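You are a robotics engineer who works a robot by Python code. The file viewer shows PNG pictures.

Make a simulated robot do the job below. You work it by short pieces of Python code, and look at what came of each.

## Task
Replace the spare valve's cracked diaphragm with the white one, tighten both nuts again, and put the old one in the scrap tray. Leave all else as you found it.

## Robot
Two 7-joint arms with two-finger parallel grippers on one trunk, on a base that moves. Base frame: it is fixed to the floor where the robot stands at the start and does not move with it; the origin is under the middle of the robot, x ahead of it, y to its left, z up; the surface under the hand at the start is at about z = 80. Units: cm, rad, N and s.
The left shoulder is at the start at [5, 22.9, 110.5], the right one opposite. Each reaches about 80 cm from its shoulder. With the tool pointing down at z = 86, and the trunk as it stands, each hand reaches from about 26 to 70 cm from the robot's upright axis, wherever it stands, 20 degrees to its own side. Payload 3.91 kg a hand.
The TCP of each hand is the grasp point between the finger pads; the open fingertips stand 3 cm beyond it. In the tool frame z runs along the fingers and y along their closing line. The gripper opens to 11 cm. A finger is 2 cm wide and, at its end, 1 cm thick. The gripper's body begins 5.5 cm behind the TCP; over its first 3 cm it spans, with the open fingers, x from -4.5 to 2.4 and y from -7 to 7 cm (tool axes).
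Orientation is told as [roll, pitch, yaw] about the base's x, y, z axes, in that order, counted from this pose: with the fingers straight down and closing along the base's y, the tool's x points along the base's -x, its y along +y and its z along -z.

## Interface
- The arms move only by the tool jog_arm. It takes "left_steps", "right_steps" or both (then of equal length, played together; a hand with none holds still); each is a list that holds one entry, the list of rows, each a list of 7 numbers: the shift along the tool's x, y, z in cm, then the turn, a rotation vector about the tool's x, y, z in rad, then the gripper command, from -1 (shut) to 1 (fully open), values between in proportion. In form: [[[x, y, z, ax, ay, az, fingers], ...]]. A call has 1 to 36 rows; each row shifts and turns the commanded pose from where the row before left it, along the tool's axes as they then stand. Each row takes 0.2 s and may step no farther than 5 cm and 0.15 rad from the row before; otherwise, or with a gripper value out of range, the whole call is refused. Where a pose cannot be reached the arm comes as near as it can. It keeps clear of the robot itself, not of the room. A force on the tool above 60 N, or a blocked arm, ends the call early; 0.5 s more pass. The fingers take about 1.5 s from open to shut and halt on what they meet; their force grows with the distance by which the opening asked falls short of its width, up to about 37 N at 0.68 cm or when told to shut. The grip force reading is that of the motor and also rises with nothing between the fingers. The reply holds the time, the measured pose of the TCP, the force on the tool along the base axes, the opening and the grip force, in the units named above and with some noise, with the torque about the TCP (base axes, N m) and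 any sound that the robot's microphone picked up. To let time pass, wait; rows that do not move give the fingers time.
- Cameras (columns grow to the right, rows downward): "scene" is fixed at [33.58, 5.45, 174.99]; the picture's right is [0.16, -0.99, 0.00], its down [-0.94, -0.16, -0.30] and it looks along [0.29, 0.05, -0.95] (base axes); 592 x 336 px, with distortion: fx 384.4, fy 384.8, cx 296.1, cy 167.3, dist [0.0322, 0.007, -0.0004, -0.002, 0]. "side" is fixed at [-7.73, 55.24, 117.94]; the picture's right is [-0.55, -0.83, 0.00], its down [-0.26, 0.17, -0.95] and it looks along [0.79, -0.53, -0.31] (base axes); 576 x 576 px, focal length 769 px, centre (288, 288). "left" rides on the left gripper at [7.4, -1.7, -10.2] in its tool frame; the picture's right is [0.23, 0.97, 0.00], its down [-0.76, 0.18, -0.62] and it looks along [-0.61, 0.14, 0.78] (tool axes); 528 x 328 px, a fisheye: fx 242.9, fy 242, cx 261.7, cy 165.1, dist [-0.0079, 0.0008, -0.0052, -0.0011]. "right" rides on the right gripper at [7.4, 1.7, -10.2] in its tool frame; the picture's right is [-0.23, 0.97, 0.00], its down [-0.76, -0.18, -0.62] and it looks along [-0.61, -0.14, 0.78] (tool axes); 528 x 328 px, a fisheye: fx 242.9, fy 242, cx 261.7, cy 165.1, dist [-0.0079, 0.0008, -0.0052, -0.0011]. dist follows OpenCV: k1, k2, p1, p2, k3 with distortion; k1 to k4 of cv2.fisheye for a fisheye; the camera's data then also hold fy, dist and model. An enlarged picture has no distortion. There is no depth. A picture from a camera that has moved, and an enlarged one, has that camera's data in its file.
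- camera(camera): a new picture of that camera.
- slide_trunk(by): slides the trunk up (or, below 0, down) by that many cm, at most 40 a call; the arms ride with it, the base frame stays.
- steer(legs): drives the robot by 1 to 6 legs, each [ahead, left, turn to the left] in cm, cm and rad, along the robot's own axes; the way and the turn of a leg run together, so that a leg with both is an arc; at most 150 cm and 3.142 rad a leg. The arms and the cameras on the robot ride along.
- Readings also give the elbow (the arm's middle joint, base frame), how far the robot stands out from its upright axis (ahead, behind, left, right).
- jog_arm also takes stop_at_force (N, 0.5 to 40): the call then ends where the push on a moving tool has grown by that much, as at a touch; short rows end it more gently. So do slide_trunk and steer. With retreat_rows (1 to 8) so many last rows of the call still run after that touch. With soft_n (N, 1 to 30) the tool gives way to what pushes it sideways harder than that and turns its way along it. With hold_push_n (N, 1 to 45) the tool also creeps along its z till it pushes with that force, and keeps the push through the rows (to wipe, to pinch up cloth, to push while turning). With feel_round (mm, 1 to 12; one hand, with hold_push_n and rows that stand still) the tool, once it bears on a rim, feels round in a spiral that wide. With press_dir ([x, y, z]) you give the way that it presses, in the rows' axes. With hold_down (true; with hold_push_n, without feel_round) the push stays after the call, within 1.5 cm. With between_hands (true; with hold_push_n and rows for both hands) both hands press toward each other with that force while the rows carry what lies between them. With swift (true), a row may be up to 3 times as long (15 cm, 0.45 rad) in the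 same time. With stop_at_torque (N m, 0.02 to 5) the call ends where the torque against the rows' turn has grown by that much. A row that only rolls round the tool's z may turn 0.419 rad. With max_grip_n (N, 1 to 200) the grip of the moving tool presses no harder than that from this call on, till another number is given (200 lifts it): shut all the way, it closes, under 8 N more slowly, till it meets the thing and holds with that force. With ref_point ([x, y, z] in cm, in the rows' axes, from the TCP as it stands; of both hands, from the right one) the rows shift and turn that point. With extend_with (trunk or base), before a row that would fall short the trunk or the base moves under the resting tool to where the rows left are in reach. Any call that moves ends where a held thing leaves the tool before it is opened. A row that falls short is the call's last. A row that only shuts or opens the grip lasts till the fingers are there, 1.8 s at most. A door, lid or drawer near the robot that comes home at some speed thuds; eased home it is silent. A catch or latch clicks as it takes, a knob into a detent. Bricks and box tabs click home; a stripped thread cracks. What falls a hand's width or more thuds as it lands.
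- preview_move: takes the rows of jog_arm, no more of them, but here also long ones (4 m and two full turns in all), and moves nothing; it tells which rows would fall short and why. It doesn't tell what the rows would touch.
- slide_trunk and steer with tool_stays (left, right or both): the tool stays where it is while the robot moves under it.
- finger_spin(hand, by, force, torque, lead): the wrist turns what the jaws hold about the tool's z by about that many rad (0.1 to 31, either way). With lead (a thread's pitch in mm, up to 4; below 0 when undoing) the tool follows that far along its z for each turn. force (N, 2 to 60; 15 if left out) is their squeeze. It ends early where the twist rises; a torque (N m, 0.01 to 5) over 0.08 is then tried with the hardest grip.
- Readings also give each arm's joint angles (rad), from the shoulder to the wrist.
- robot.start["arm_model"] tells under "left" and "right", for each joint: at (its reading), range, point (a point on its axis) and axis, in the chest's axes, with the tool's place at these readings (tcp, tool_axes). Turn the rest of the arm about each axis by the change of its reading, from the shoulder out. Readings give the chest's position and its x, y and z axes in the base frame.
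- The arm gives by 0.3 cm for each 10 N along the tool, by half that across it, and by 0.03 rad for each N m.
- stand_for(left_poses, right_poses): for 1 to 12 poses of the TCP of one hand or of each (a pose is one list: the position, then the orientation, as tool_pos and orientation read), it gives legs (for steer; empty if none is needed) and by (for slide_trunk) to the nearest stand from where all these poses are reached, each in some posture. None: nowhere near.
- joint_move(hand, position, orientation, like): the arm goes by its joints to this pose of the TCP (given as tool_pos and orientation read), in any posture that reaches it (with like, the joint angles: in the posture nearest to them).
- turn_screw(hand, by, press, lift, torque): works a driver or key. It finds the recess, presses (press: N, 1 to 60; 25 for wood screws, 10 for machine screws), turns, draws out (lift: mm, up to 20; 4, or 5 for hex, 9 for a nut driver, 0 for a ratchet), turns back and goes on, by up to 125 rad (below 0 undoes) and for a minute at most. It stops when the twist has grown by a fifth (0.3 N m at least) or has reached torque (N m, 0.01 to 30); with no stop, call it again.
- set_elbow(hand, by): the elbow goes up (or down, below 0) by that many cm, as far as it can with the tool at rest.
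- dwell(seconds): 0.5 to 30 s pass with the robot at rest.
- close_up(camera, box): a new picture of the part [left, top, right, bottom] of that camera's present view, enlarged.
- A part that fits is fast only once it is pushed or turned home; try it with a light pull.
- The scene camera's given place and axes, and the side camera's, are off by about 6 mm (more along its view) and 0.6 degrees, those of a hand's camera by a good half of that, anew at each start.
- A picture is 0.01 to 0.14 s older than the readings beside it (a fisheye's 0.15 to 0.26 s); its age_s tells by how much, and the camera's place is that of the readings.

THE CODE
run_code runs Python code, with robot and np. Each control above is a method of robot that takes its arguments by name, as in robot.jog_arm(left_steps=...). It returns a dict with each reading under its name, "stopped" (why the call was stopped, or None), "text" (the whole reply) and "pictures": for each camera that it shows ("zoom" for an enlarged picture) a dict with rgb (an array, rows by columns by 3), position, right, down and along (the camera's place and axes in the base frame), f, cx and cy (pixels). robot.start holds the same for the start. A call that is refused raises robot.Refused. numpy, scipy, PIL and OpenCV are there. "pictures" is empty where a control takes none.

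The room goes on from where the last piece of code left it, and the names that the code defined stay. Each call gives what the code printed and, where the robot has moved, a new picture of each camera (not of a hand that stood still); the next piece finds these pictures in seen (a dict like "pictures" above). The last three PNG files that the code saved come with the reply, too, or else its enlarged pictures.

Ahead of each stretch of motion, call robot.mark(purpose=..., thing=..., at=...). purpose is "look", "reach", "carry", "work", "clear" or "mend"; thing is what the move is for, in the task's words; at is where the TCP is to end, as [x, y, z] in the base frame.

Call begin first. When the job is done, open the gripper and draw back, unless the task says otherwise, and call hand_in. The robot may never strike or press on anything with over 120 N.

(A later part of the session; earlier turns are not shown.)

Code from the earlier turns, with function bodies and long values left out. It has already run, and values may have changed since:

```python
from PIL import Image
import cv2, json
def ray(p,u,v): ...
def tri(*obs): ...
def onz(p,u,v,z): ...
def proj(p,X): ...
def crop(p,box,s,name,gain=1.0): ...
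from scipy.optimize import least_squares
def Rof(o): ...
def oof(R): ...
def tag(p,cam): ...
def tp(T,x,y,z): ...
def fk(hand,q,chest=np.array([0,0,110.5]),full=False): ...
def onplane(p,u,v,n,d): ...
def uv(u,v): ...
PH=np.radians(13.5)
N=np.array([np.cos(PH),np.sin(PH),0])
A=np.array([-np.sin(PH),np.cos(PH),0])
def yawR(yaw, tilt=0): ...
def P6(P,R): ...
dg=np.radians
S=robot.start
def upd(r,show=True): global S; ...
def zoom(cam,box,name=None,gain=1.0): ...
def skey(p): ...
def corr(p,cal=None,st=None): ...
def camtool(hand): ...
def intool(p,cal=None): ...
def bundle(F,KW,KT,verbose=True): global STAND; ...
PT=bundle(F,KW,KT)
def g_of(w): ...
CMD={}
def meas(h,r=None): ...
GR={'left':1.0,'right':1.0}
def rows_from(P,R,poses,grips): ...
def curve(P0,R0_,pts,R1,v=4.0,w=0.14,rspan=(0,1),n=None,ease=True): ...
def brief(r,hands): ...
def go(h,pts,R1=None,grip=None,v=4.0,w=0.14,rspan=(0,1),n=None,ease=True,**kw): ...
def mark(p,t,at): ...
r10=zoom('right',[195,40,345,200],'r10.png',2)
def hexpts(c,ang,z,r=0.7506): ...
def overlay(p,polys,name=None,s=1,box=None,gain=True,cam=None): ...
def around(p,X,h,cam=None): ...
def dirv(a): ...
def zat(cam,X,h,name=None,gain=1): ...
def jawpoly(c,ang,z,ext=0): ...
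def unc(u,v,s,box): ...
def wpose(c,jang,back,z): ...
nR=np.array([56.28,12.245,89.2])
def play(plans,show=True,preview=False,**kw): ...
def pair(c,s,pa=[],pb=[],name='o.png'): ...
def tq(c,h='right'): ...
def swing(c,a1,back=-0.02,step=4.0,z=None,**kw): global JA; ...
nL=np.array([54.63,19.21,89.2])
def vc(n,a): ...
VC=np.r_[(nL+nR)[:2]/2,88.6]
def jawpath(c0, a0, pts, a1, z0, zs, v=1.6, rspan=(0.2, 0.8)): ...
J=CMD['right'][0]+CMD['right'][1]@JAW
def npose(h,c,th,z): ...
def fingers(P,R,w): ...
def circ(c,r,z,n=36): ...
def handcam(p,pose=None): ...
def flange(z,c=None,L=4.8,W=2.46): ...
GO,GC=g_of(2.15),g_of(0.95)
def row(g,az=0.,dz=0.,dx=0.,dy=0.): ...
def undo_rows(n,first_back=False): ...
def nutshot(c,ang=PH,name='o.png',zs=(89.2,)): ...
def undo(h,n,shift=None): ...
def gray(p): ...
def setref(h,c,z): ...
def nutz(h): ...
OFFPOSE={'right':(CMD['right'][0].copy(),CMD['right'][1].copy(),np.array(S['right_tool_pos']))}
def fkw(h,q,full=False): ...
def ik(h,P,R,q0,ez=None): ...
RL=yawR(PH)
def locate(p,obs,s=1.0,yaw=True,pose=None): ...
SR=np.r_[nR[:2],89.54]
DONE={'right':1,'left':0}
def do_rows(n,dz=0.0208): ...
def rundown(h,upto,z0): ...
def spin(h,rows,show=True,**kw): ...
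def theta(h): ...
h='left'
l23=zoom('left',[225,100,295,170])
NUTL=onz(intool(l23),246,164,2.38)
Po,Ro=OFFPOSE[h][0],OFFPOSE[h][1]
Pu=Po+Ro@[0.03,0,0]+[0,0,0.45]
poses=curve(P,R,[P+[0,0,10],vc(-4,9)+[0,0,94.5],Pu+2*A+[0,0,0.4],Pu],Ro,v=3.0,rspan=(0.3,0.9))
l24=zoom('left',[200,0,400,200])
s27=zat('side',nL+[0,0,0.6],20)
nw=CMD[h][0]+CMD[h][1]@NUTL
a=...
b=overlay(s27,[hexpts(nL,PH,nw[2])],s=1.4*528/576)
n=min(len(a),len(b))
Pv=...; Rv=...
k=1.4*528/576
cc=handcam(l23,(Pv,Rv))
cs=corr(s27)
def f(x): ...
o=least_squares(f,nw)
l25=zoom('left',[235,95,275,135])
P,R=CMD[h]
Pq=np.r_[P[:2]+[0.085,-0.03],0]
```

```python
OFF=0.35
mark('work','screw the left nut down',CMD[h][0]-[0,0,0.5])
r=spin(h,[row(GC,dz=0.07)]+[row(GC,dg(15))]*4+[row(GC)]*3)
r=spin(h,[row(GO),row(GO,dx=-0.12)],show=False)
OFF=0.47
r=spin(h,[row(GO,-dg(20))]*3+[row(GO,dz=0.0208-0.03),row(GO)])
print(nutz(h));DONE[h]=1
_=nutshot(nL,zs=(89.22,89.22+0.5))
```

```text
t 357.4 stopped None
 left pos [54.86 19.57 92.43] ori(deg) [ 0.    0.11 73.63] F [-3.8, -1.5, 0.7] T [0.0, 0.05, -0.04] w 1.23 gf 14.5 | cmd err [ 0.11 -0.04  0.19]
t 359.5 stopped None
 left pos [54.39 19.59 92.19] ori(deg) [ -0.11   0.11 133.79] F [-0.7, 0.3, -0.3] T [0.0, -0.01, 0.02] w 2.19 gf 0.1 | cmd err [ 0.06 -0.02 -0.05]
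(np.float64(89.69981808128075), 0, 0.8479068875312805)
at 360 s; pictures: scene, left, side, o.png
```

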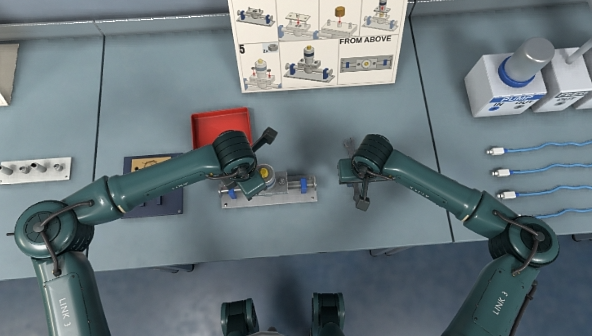

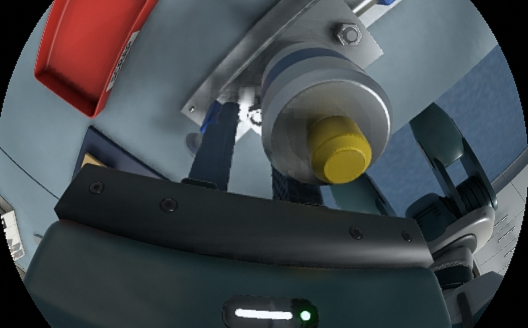

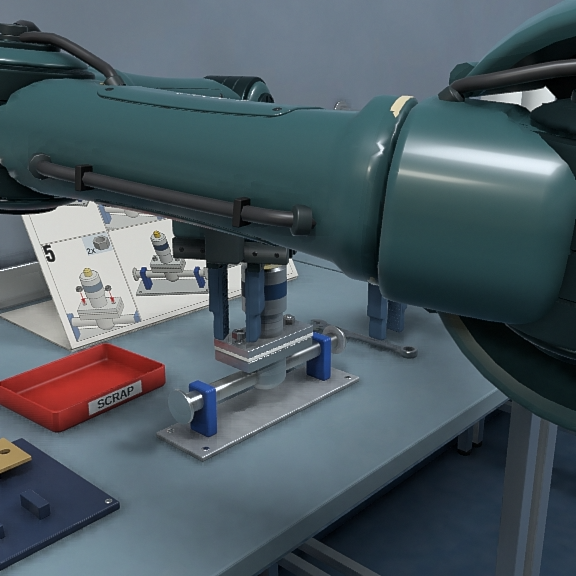

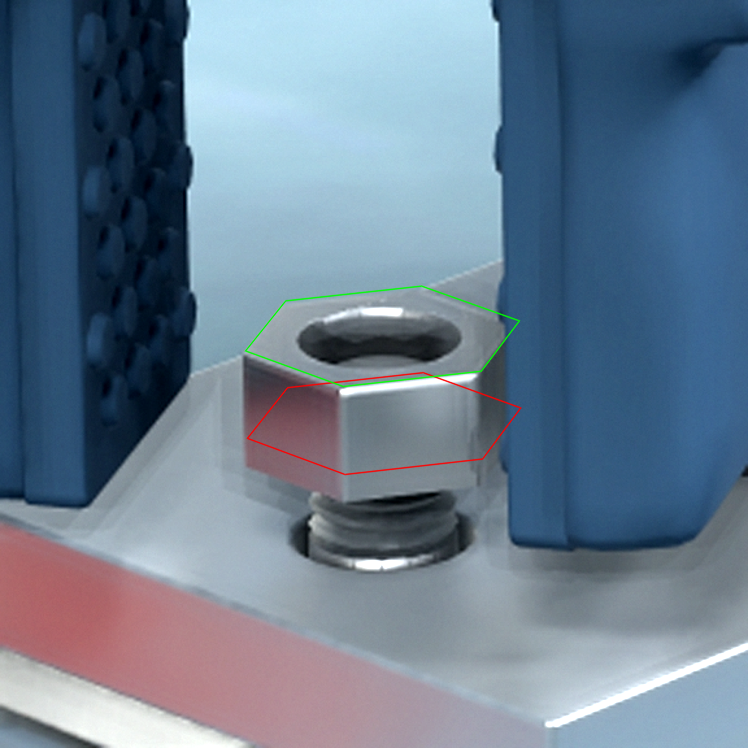

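```python
s0=zat('side',nL+[0,0,0.3],20);G0=gray(s0);u0,v0=262,300
T0=G0[v0-8:v0+35,u0-40:u0+50]
kk=proj(corr(s0),np.r_[nL[:2],90.7])[1]-proj(corr(s0),np.r_[nL[:2],89.7])[1]
def nutz2():
    G=gray(zat('side',nL+[0,0,0.3],20))[v0-30:v0+130,u0-48:u0+58]
    _,sc,_,(x,y)=cv2.minMaxLoc(cv2.matchTemplate(G,T0,cv2.TM_CCOEFF_NORMED));return 89.70+(y-22)/kk,x-8,sc
first=True
while DONE[h]<23:
    n=min(3,23-DONE[h]);rows=do_rows(n)
    if first: d=CMD[h][1].T@np.array([-0.03,-0.015,0]);rows=[row(GO,dx=d[0],dy=d[1])]+rows;first=False
    r=spin(h,rows,show=False);DONE[h]+=n
    z,dx,sc=nutz2();ex=89.722-0.0208*DONE[h];print(DONE[h],'z %.3f expected %.3f'%(z,ex),dx,round(sc,2),r[h+'_force'],r[h+'_tool_pos'],r['stopped'])
    if r['stopped'] or np.linalg.norm(r[h+'_force'])>5 or abs(z-ex)>0.05: break
_=nutshot(nL,zs=(89.22,89.722-0.0208*DONE[h]))
```

```text
4 z 89.641 expected 89.639 0 0.99 [-1.6, 0.1, 0.0] [54.29, 19.58, 92.21] None
7 z 89.574 expected 89.576 1 0.99 [-0.1, 0.2, 0.1] [54.26, 19.6, 92.18] None
10 z 89.515 expected 89.514 1 0.99 [1.1, -1.1, 0.1] [54.45, 19.67, 92.19] None
13 z 89.448 expected 89.452 1 0.99 [0.5, -0.5, -0.2] [54.22, 19.62, 92.06] None
16 z 89.389 expected 89.389 2 0.98 [-0.3, 0.6, 0.6] [54.32, 19.39, 91.87] None
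19 z 89.322 expected 89.327 2 0.98 [0.2, 0.2, 0.2] [54.34, 19.38, 91.86] None
22 z 89.263 expected 89.264 2 0.98 [0.7, -1.1, 0.3] [54.29, 19.56, 91.86] None
23 z 89.241 expected 89.244 2 0.98 [0.0, 0.1, 0.3] [54.36, 19.51, 91.86] None
at 420 s; pictures: scene, left, side, o.png
```

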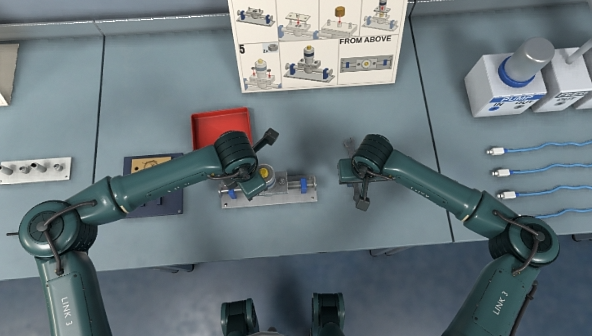

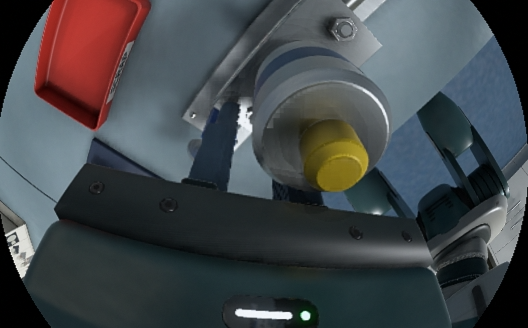

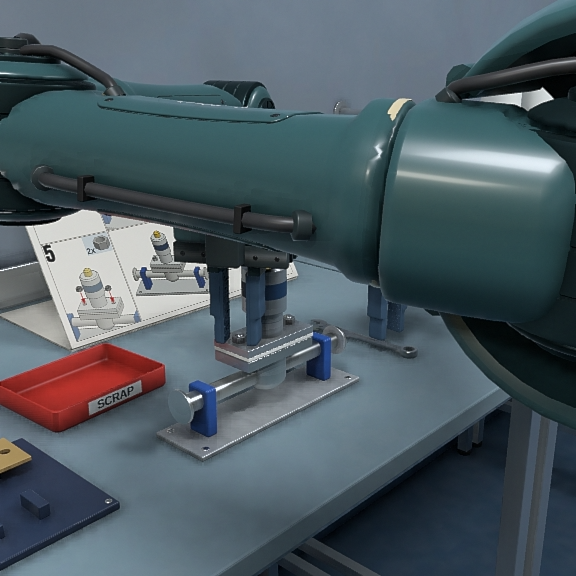

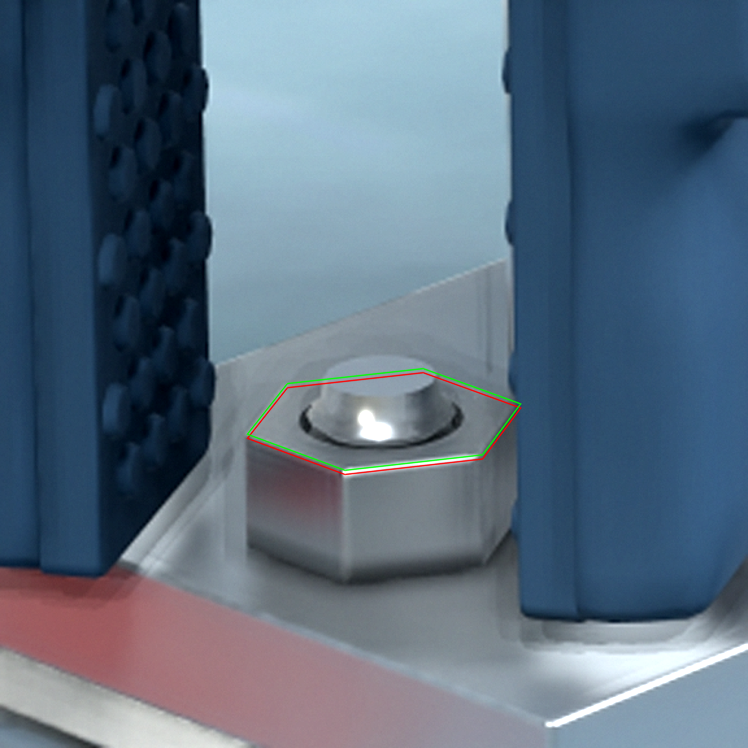

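```python
r=spin(h,[row(GC)],show=False)
r=spin(h,[row(GC,dg(10))]*6+[row(GC)],stop_at_torque=0.15);print(theta(h))
if not r['stopped']:
    r=spin(h,[row(GO)]+[row(GO,-dg(20))]*3+[row(GO),row(GC)],show=False)
    r=spin(h,[row(GC,dg(5))]*12+[row(GC)],stop_at_torque=0.15);print(theta(h))
_=nutshot(nL,PH-dg(10),zs=(89.22,))
```

```text
t 422.2 stopped None
 left pos [54.7  19.63 91.83] ori(deg) [ 0.11  0.   73.74] F [-2.0, -1.5, 0.1] T [-0.08, 0.03, 0.05] w 1.22 gf 17.7 | cmd err [-0.06 -0.08  0.04]
-30.00000000000037
t 425.9 stopped stopped in row 4 (left hand): the torque grew by the amount asked; the commanded pose is now the measured one
 left pos [54.45 19.54 91.92] ori(deg) [  0.11   0.06 122.5 ] F [0.1, -0.1, 1.3] T [-0.02, 0.0, 0.01] w 1.23 gf 18.2 | cmd err [ 0.08 -0.11  0.13]
18.998376598969998
at 426 s; pictures: scene, left, side, o.png
```

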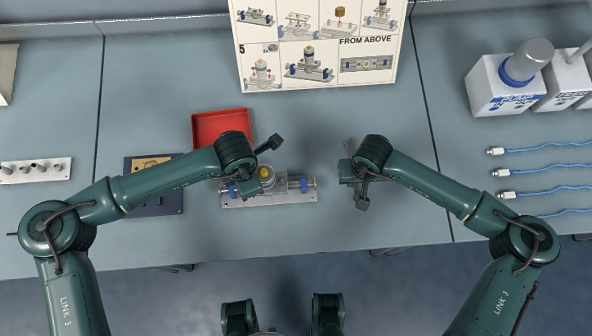

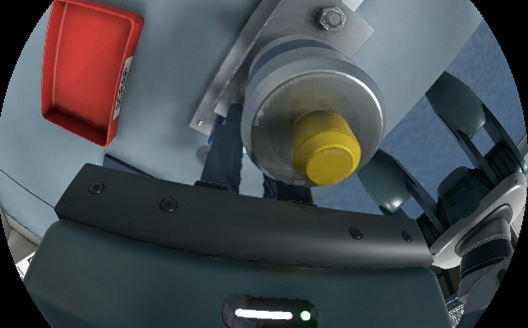

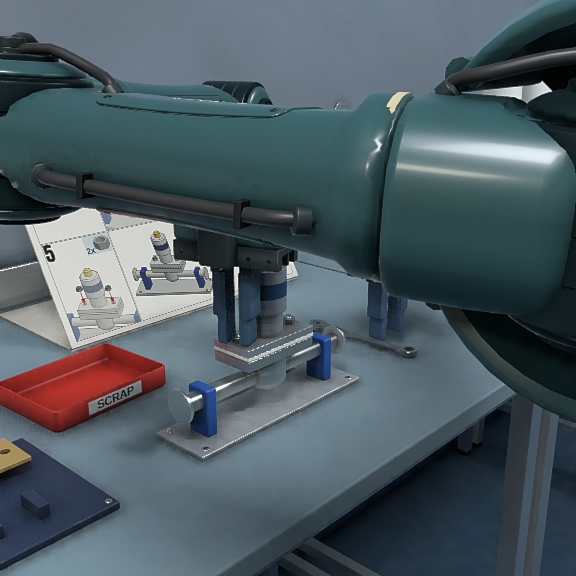

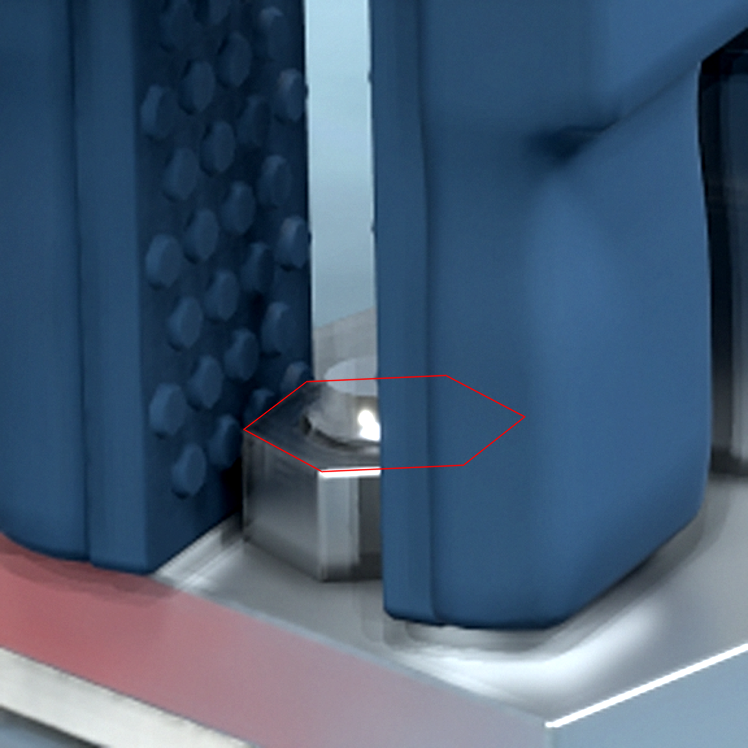

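```python
P,R=CMD['left']
mark('clear','left nut',P+[0,0,1.5])
play({'left':([(P,R)],g_of(2.4))},show=False)
PLW=np.array([54.5,43.5,99.0])
pl=curve(P,R,[P+[0,0,1.8]+0.5*A,vc(0,10)+[0,0,97],PLW],RL,v=3.0,rspan=(0.15,1))
for Pq,Rq in pl:
    d=Pq-VC;cq=Pq+Rq@[7.4,-1.7,-7.3]-VC;print(round(d@N,1),round(d@A,1),round(Pq[2],1),' cam',round(cq@N,1),round(cq@A,1),round(cq[2]+88.6,1))
mark('clear','left nut',PLW)
r=play({'left':(pl,None)})
r26=zoom('right',[195,40,345,200],'r26.png',2)
c7=zat('scene',VC,36,'c7.png',2)
```

```text
-0.1 4.7 93.1  cam 3.9 -1.7 100.4
-0.1 6.7 94.9  cam 3.8 0.1 102.2
0.0 8.0 95.7  cam 3.0 1.0 103.0
0.3 9.5 96.1  cam 2.3 2.1 103.4
0.6 10.9 96.5  cam 1.7 3.4 103.8
1.0 12.4 96.8  cam 1.1 4.8 104.1
1.4 13.9 97.1  cam 0.5 6.3 104.4
1.9 15.3 97.4  cam -0.1 8.0 104.7
2.3 16.8 97.6  cam -0.6 9.8 104.9
2.7 18.3 97.8  cam -1.1 11.7 105.1
3.2 19.7 98.0  cam -1.5 13.8 105.3
3.6 21.2 98.3  cam -1.8 15.9 105.6
4.1 22.7 98.4  cam -2.0 18.1 105.7
4.6 24.1 98.6  cam -2.1 20.5 105.9
5.0 25.6 98.8  cam -2.0 22.8 106.1
5.4 26.7 98.9  cam -1.9 24.7 106.2
5.6 27.2 99.0  cam -1.8 25.5 106.3
t 430.6 stopped None
 left pos [54.57 43.49 98.97] ori(deg) [-0.34 -0.06 13.69] F [-0.3, 0.1, 0.1] T [0.0, -0.02, -0.01] w 2.44 gf 0.1 | cmd err [ 0.07 -0.01 -0.03]
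at 431 s; pictures: scene, left, side, r26.png, c7.png
```

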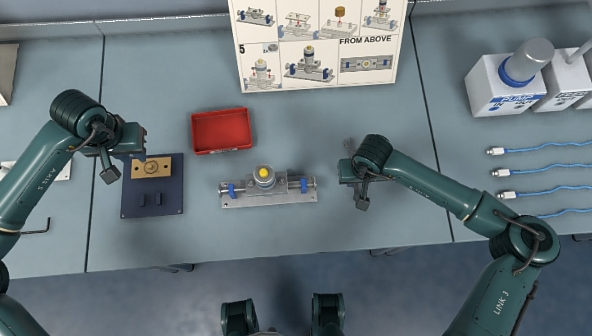

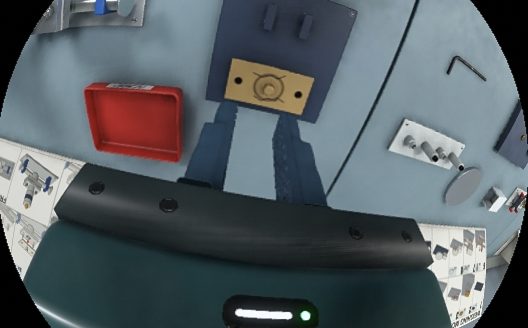

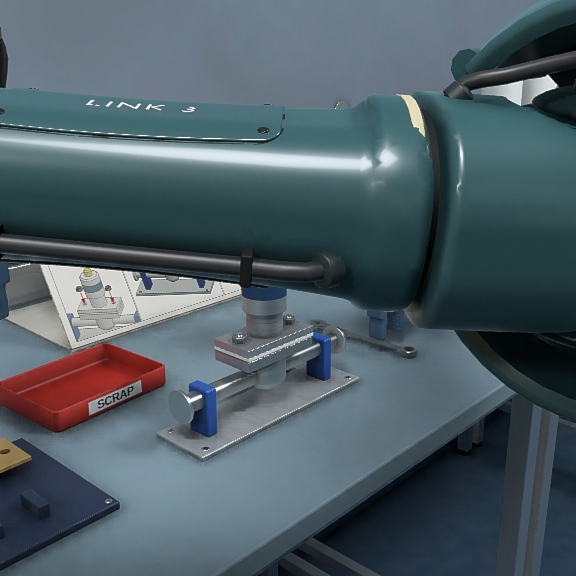

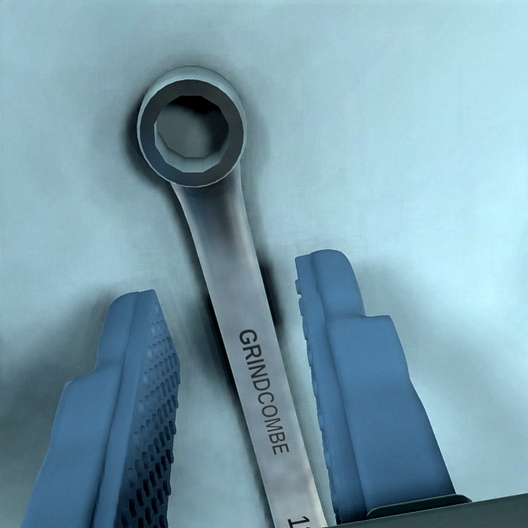

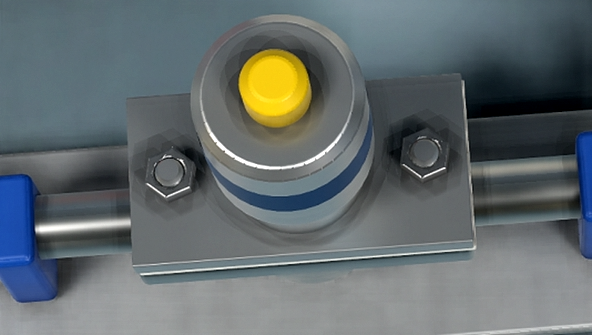

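```python
c=intool(r26);ring=onz(c,192,134,3.95);print(ring)
for (u1,v1,u2,v2) in [(200,255,255,240),(226,360,284,345),(274,520,321,500)]:
    a,b=onz(c,u1,v1,4.3),onz(c,u2,v2,4.3);print((a+b)/2)
def nutviews(angs,name='o.png'):
    ims=[]
    for cam,hh in(('scene',8),('side',10)):
        for cN,an in zip((nL,nR),angs):
            p=zat(cam,cN,hh)
            ims.append(cv2.resize(overlay(p,[hexpts(cN,PH+dg(an),89.23)],s=2,box=around(p,cN,165)),(450,450)))
    Image.fromarray(np.vstack([np.hstack(ims[:2]),np.hstack(ims[2:])])).save(name)
nutviews((-10,-10))
h='right';P,R=CMD[h]
Pg=P+R@[ring[0]-3.58,ring[1]-0.06,0]
mark('reach','wrench',np.r_[Pg[:2],83.0])
r=play({h:([(np.r_[Pg[:2],z],R) for z in(84.2,83.5,83.25,83.1,83.0)],None)},stop_at_force=3)
```

```text
[3.49 0.   3.95]
[0.91 0.07 4.3 ]
[-1.88  0.07  4.3 ]
[-7.45  0.11  4.3 ]
t 432.0 stopped None
 right pos [60.83 -5.62 83.06] ori(deg) [-0.06 -0.4  13.52] F [-0.3, 0.5, 0.4] T [0.0, -0.02, 0.01] w 2.84 gf 0.1 | cmd err [-0.16  0.11  0.06]
at 432 s; pictures: scene, right, side, o.png
```

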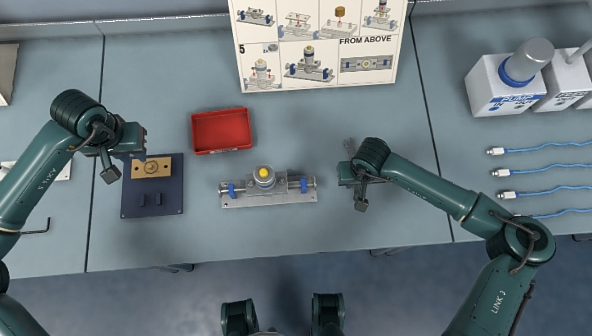

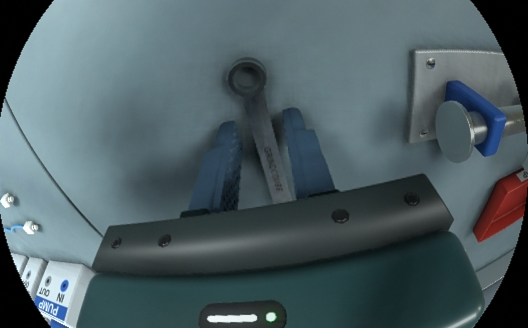

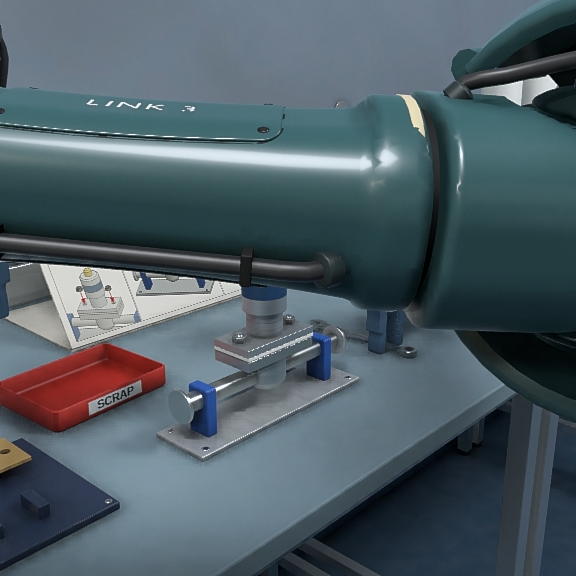

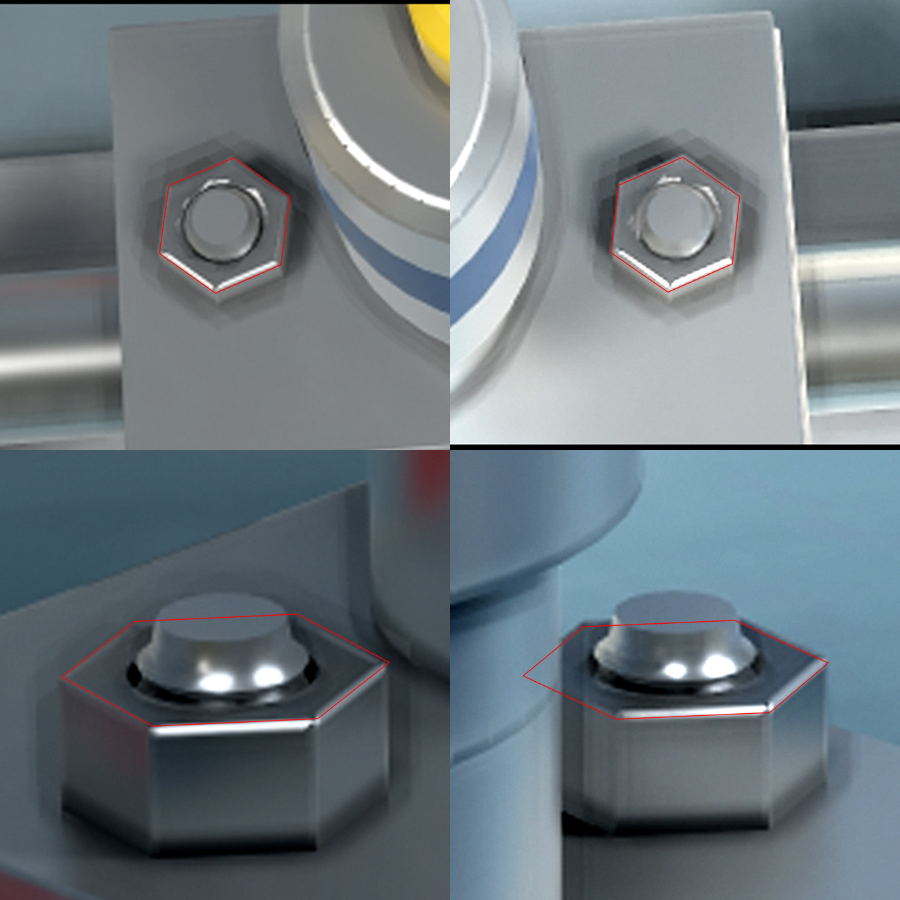

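```python
P,R=CMD[h];P=P-[0,0,0.05]
r=play({h:([(P,R)]*4,[GR[h],-1,-1,-1])})
r27=zoom('right',[195,40,345,200])
print('ring shift in hand',cv2.phaseCorrelate(gray(r10)[70:230,110:260],gray(r27)[70:230,110:260]))
WPOSE3=(P.copy(),R.copy(),np.array(S['right_tool_pos']))
CMD[h]=(np.r_[(0.5*P+0.5*np.array(S['right_tool_pos']))[:2],83.0],yawR(S['right_orientation'][2]))
JAW=np.array([-11.40,0.22,2.57]);JOFF=dg(15.4)
JA=PH+dg(50)
P,R=CMD[h];c0=P+R@JAW;a0=oof(R)[2]+JOFF
poses=[(P+[0,0,1.2],R)]+jawpath(c0,a0,[c0,vc(3,-14),vc(-4,-9),nR-3.6*dirv(JA),nR-2.3*dirv(JA)],JA,P[2]+1.2,[91.5,93,92.8,92.15,92.0],v=3.4,rspan=(0.2,0.8))
for Pq,Rq in poses: c=Pq+Rq@JAW-VC;d=Pq-VC;print(round(c@N,1),round(c@A,1),round(c[2],2),' tcp',round(d@N,1),round(d@A,1),round(Pq[2],1))
play({h:(poses,None)},preview=True)
```

```text
t 433.1 stopped None
 right pos [60.84 -5.62 83.03] ori(deg) [-0.06 -0.4  13.52] F [0.3, 0.1, 2.0] T [0.01, 0.02, -0.01] w 1.18 gf 36.7 | cmd err [-0.15  0.11  0.08]
ring shift in hand ((-0.6226850997593942, 4.7059484551188575), 0.8638401816685994)
11.7 -21.9 -6.97  tcp 0.3 -22.1 84.2
11.6 -21.8 -5.3  tcp 0.2 -22.0 85.9
11.0 -21.2 -2.08  tcp -0.4 -21.4 89.1
9.5 -19.9 0.1  tcp -1.8 -20.9 91.3
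7.5 -18.1 1.05  tcp -3.7 -20.3 92.2
5.4 -16.2 1.38  tcp -5.5 -19.5 92.6
3.2 -14.3 1.62  tcp -7.4 -18.7 92.8
0.9 -12.6 1.74  tcp -9.1 -17.9 92.9
-1.4 -10.8 1.7  tcp -10.9 -17.2 92.9
-3.3 -8.4 1.45  tcp -12.6 -15.1 92.6
-2.2 -6.3 0.99  tcp -11.5 -12.9 92.2
-1.5 -5.3 0.83  tcp -10.7 -12.0 92.0
12 rows: every row is in reach
at 433 s; pictures: scene, right, side, 493_zoom.png
```

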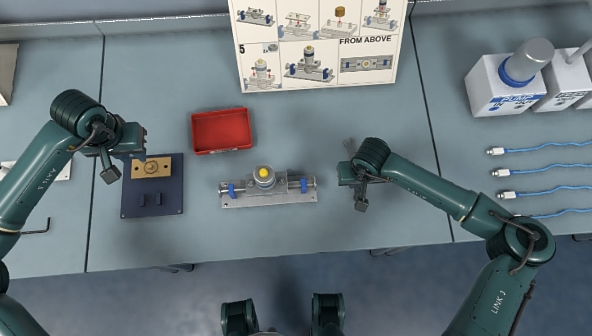

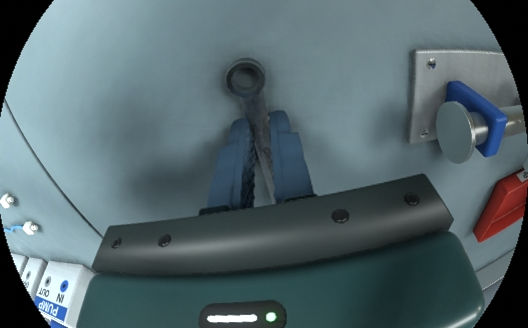

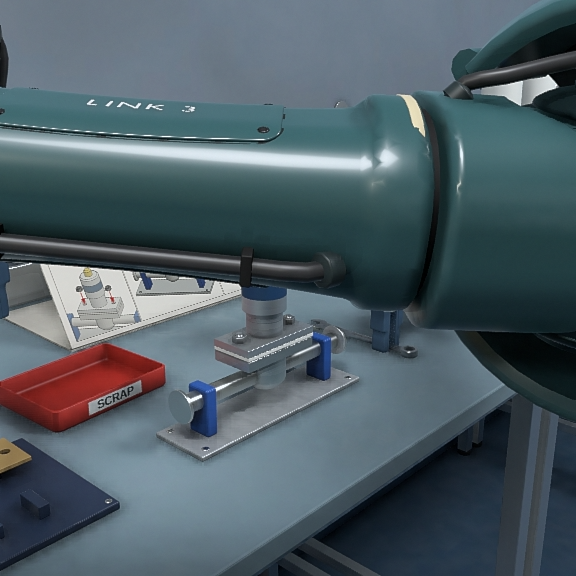

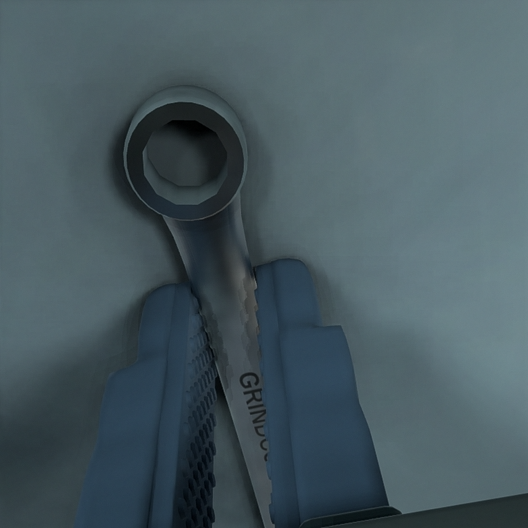

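```python
JAW=np.array([-11.47,0.22,2.57])
c0=P+R@JAW
poses=[(P+[0,0,1.2],R)]+jawpath(c0,a0,[c0,vc(3,-14),vc(-4,-9),nR-3.6*dirv(JA),nR-2.3*dirv(JA)],JA,P[2]+1.2,[91.5,93,92.8,92.2,92.05],v=3.4,rspan=(0.2,0.8))
mark('carry','wrench to the right nut',poses[-1][0])
r=play({h:(poses+[poses[-1]],None)})
def jawview(cN,back):
    global cJ,sJ,J
    J=CMD['right'][0]+CMD['right'][1]@JAW
    cJ=zat('scene',cN-back*dirv(JA),15);sJ=zat('side',cN-back*dirv(JA),27)
    pl=[jawpoly(J,JA,J[2]),hexpts(cN,JA,89.23)]
    pair(cJ,sJ,pl,pl)
jawview(nR,1.2)
```

```text
t 435.9 stopped None
 right pos [47.66  1.5  91.91] ori(deg) [-0.52 -0.23 47.96] F [0.4, 0.4, -1.1] T [-0.03, -0.01, 0.05] w 1.18 gf 36.8 | cmd err [-0.1  -0.   -0.14]
at 436 s; pictures: scene, right, side, o.png
```

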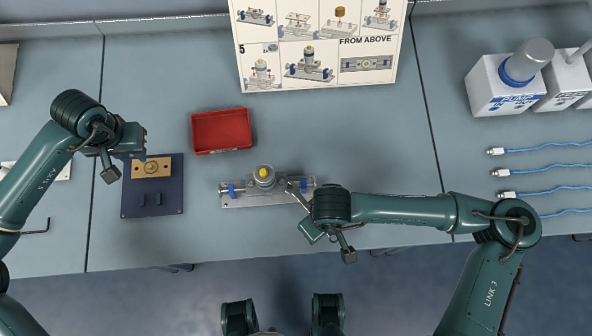

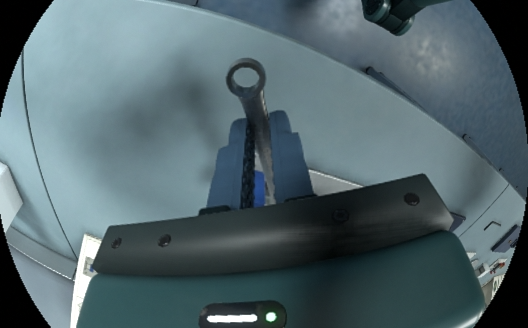

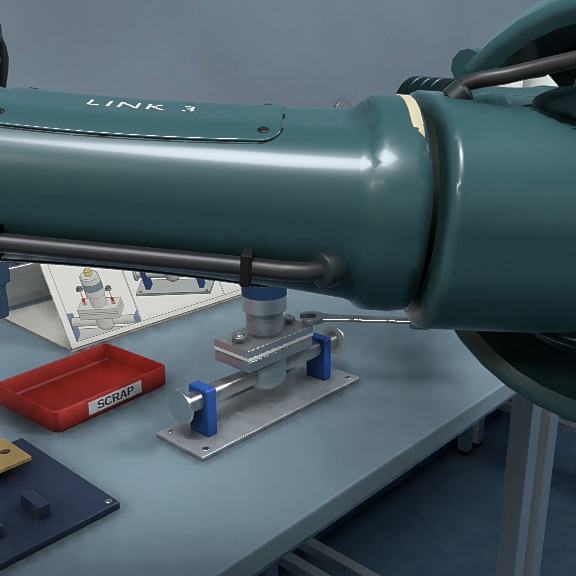

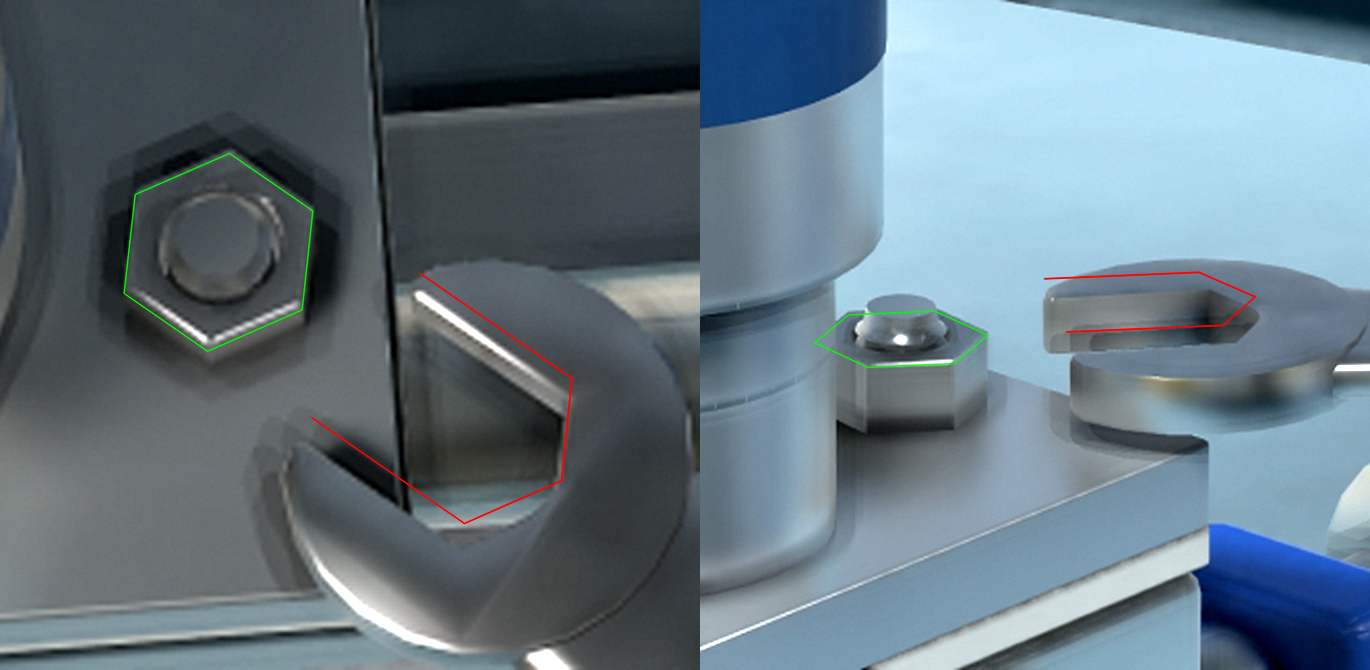

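```python
def jawfix(pairs_):
    cs,ss=corr(cJ),corr(sJ);k=670/576;u=dirv(JA);v=dirv(JA+np.pi/2);est=[]
    for (a,b),(su,sv),(du,dv) in pairs_:
        X,e_=tri((cs,*unc(su,sv,2,(120,0))),(ss,*unc(du-700,dv,k,(0,0))));est.append(X-a*u-b*v);print(est[-1]-J,e_)
    return np.mean(est,0)
Jv=jawfix([((-0.385,-0.665),(567,396),(1210,290)),((0.97,-0.665),(415,291),(1046,296))])
P,R=CMD[h];JAW=R.T@(Jv-P);print(JAW,Jv)
ZW=89.24+JAW[2]
poses=[wpose(nR,JA,b,z) for b,z in[(2.1,ZW+0.03),(1.7,ZW),(1.3,ZW),(0.9,ZW),(0.5,ZW),(0.2,ZW),(0.05,ZW)]]
mark('work','right nut: set the wrench on',poses[-1][0])
r=play({h:(poses,None)},stop_at_force=7)
cJ=zat('scene',nR-0.5*dirv(JA),15);sJ=zat('side',nR-0.5*dirv(JA),27);pair(cJ,sJ)
```

```text
[-0.13 -0.   -0.12] [0.03 0.03]
[-0.1   0.03 -0.13] [0.01 0.01]
[-11.4    0.31   2.7 ] [55.14 10.2  89.35]
t 437.7 stopped None
 right pos [48.67  3.45 91.81] ori(deg) [-0.52 -0.23 47.9 ] F [-0.7, -1.2, -0.9] T [-0.07, 0.0, -0.12] w 1.18 gf 36.6 | cmd err [-0.2  -0.05 -0.13]
at 438 s; pictures: scene, right, side, o.png
```

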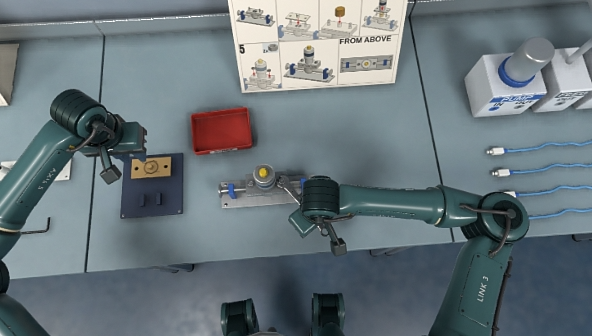

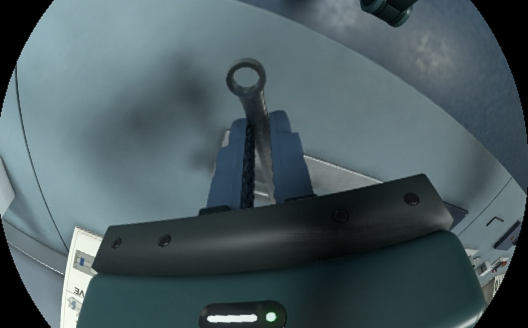

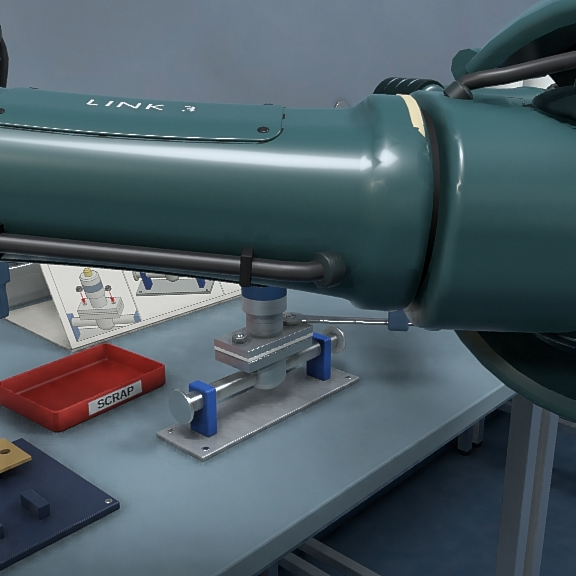

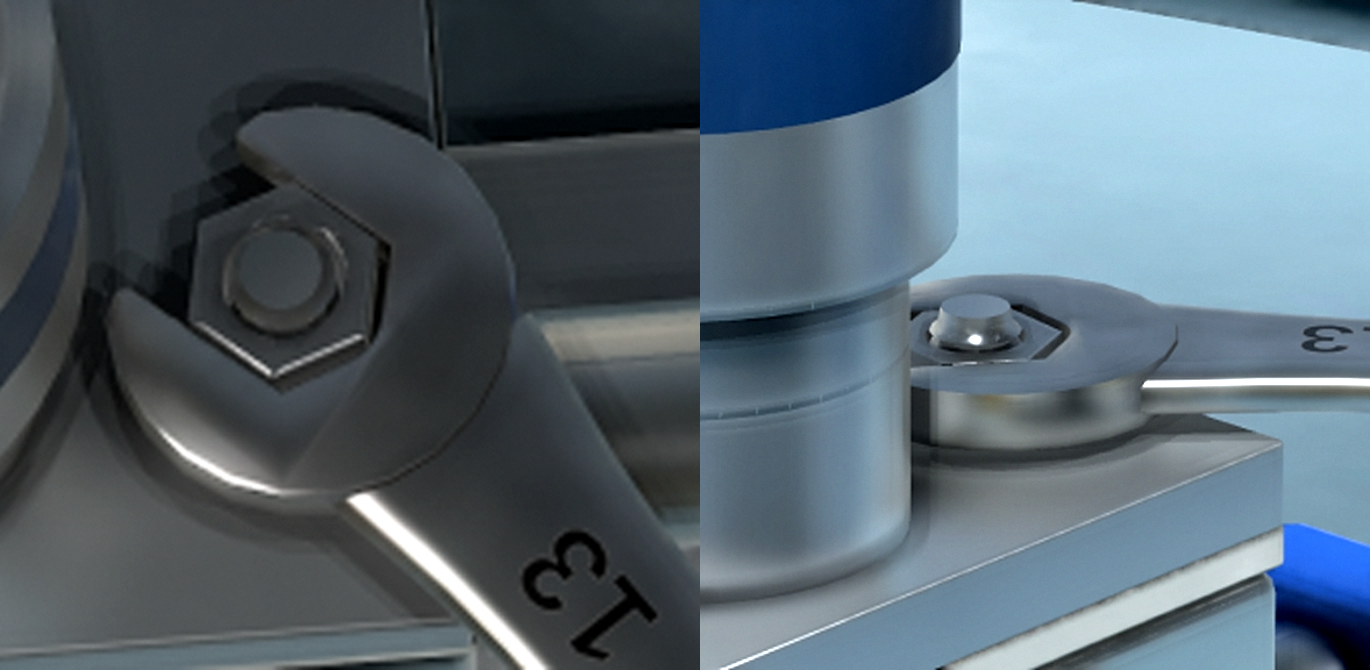

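```python
mark('work','tighten the right nut',wpose(nR,JA-dg(12),0,ZW)[0])
JA0=JA
for k in range(8):
    r=swing(nR,JA-dg(2),back=0.04,step=2)
    if r['stopped'] or tq(nR)>1.0: break
cJ=zat('scene',nR-0.5*dirv(JA),15);sJ=zat('side',nR-0.5*dirv(JA),27);pl=[hexpts(nR,JA0,89.23)];pair(cJ,sJ,pl,pl)
```

```text
cmd 48.0 meas 48.1 torque -0.03 [-0.8, -2.2, 0.1] [-0.07, -0.03, -0.14] 1.18 None []
cmd 46.0 meas 46.1 torque 0.09 [-0.9, -2.1, -0.7] [-0.03, 0.0, 0.0] 1.18 None []
cmd 44.0 meas 44.0 torque 0.10 [-1.6, -3.8, 0.7] [0.01, -0.01, -0.09] 1.18 None []
cmd 42.0 meas 42.1 torque 0.23 [-0.2, -3.5, 0.5] [-0.02, 0.01, -0.06] 1.18 None []
cmd 40.0 meas 39.8 torque 0.20 [-0.3, -2.1, -1.4] [-0.18, 0.07, 0.04] 1.18 None []
cmd 38.0 meas 38.1 torque 0.21 [-2.6, -3.5, -0.4] [-0.13, 0.04, 0.07] 1.18 None []
cmd 36.0 meas 36.2 torque 0.32 [-1.4, -4.6, -0.9] [-0.06, 0.09, -0.02] 1.18 None []
cmd 34.0 meas 34.0 torque 0.22 [-2.9, -4.6, 1.0] [-0.01, 0.06, -0.04] 1.18 None []
at 444 s; pictures: scene, right, side, o.png
```

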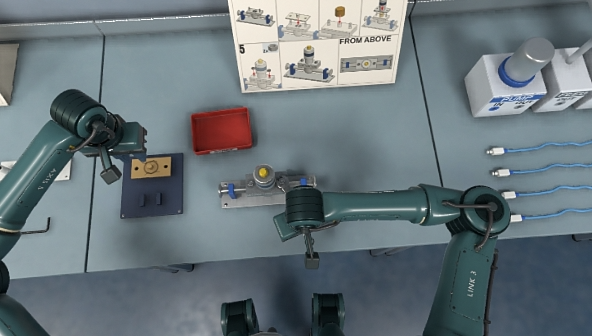

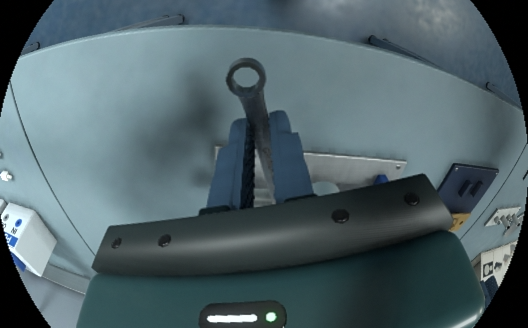

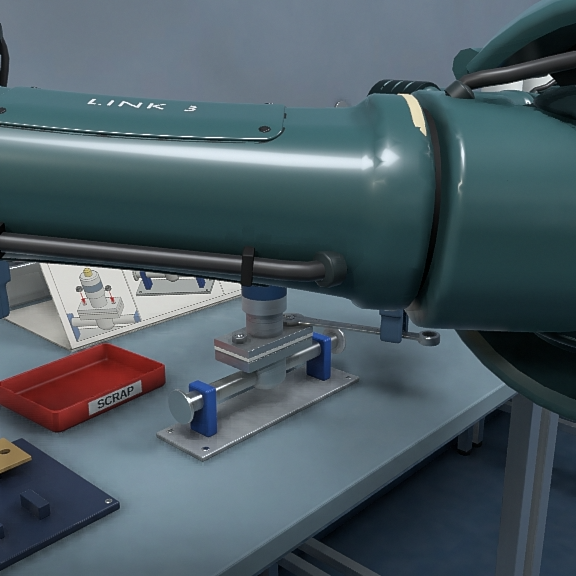

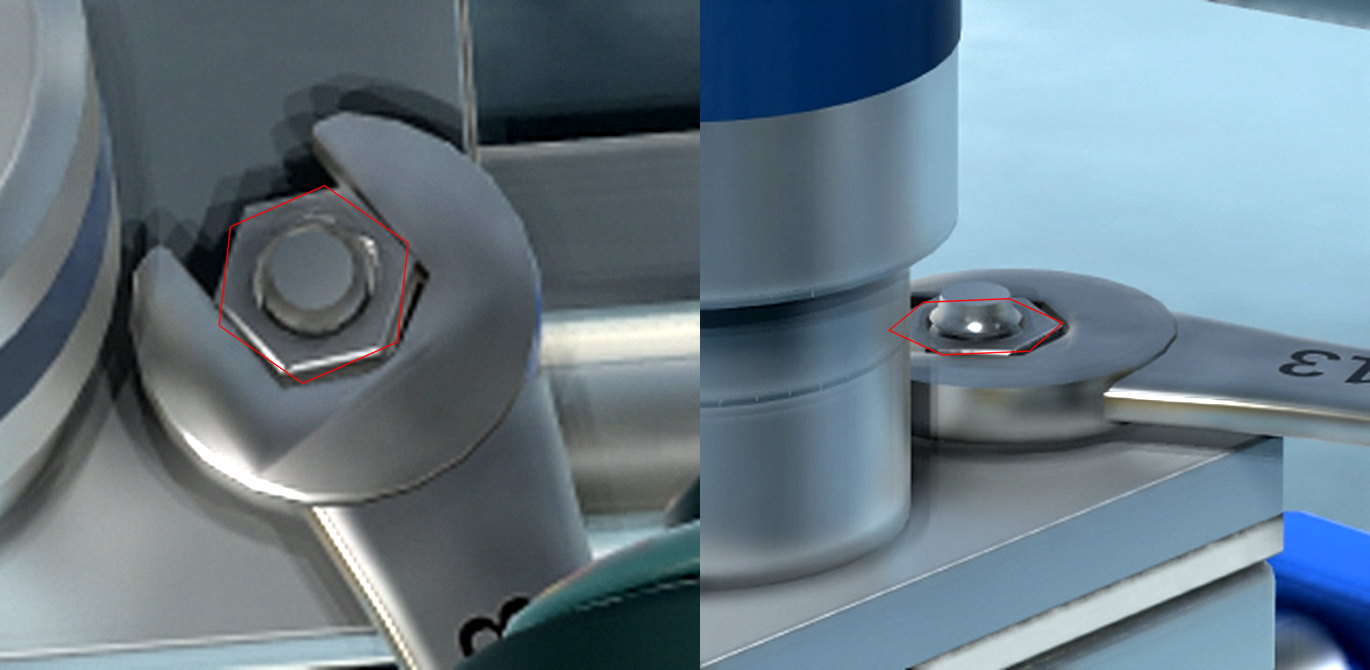

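```python
def tqm(c,h='right'):
    Pm=np.array(S[h+'_tool_pos']);Fz=np.array(S.get(h+'_mean force',S[h+'_force']));T=np.array(S[h+'_torque'])
    return T[2]+np.cross((Pm-c)/100,Fz)[2]
def tighten(c,da,back=0.06,**kw):
    global JA
    n=max(1,int(np.ceil(abs(da)/3)));a1=JA-dg(da)
    poses=[wpose(c,JA+(a1-JA)*(i+1)/n,back,ZW) for i in range(n)]
    r=play({'right':(poses+[poses[-1]]*3,None)},show=False,**kw)
    JA=oof(CMD['right'][1])[2]+JOFF
    extra=[l for l in r['text'].split('\n') if not l.startswith(('t:','left','right','trunk','robot','stands','chest'))]
    print('cmd %.1f meas %.1f torque %.2f'%(np.degrees(JA-PH),np.degrees(r['right_orientation'][2]+JOFF-PH),tqm(c)),r.get('right_mean force'),r['right_torque'],r['right_grip_width'],extra)
    return r,extra
for k in range(4):
    r,ex=tighten(nR,6,stop_at_force=12)
    if ex or tqm(nR)>0.9: break
cJ=zat('scene',nR-0.5*dirv(JA),15);sJ=zat('side',nR-0.5*dirv(JA),27);pl=[hexpts(nR,JA+dg(3),89.23)];pair(cJ,sJ,pl,pl)
```

```text
cmd 28.0 meas 28.0 torque 0.43 [0.0, -3.52, -0.28] [0.0, 0.09, 0.07] 1.18 []
cmd 22.0 meas 22.1 torque 0.51 [0.56, -4.04, -0.49] [-0.07, 0.13, 0.05] 1.18 []
cmd 16.0 meas 16.2 torque 0.71 [0.08, -4.69, -1.62] [-0.26, 0.03, 0.19] 1.19 []
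cmd 10.0 meas 10.4 torque 0.72 [0.85, -4.56, -0.51] [-0.03, -0.14, 0.18] 1.19 []
at 449 s; pictures: scene, right, side, o.png
```

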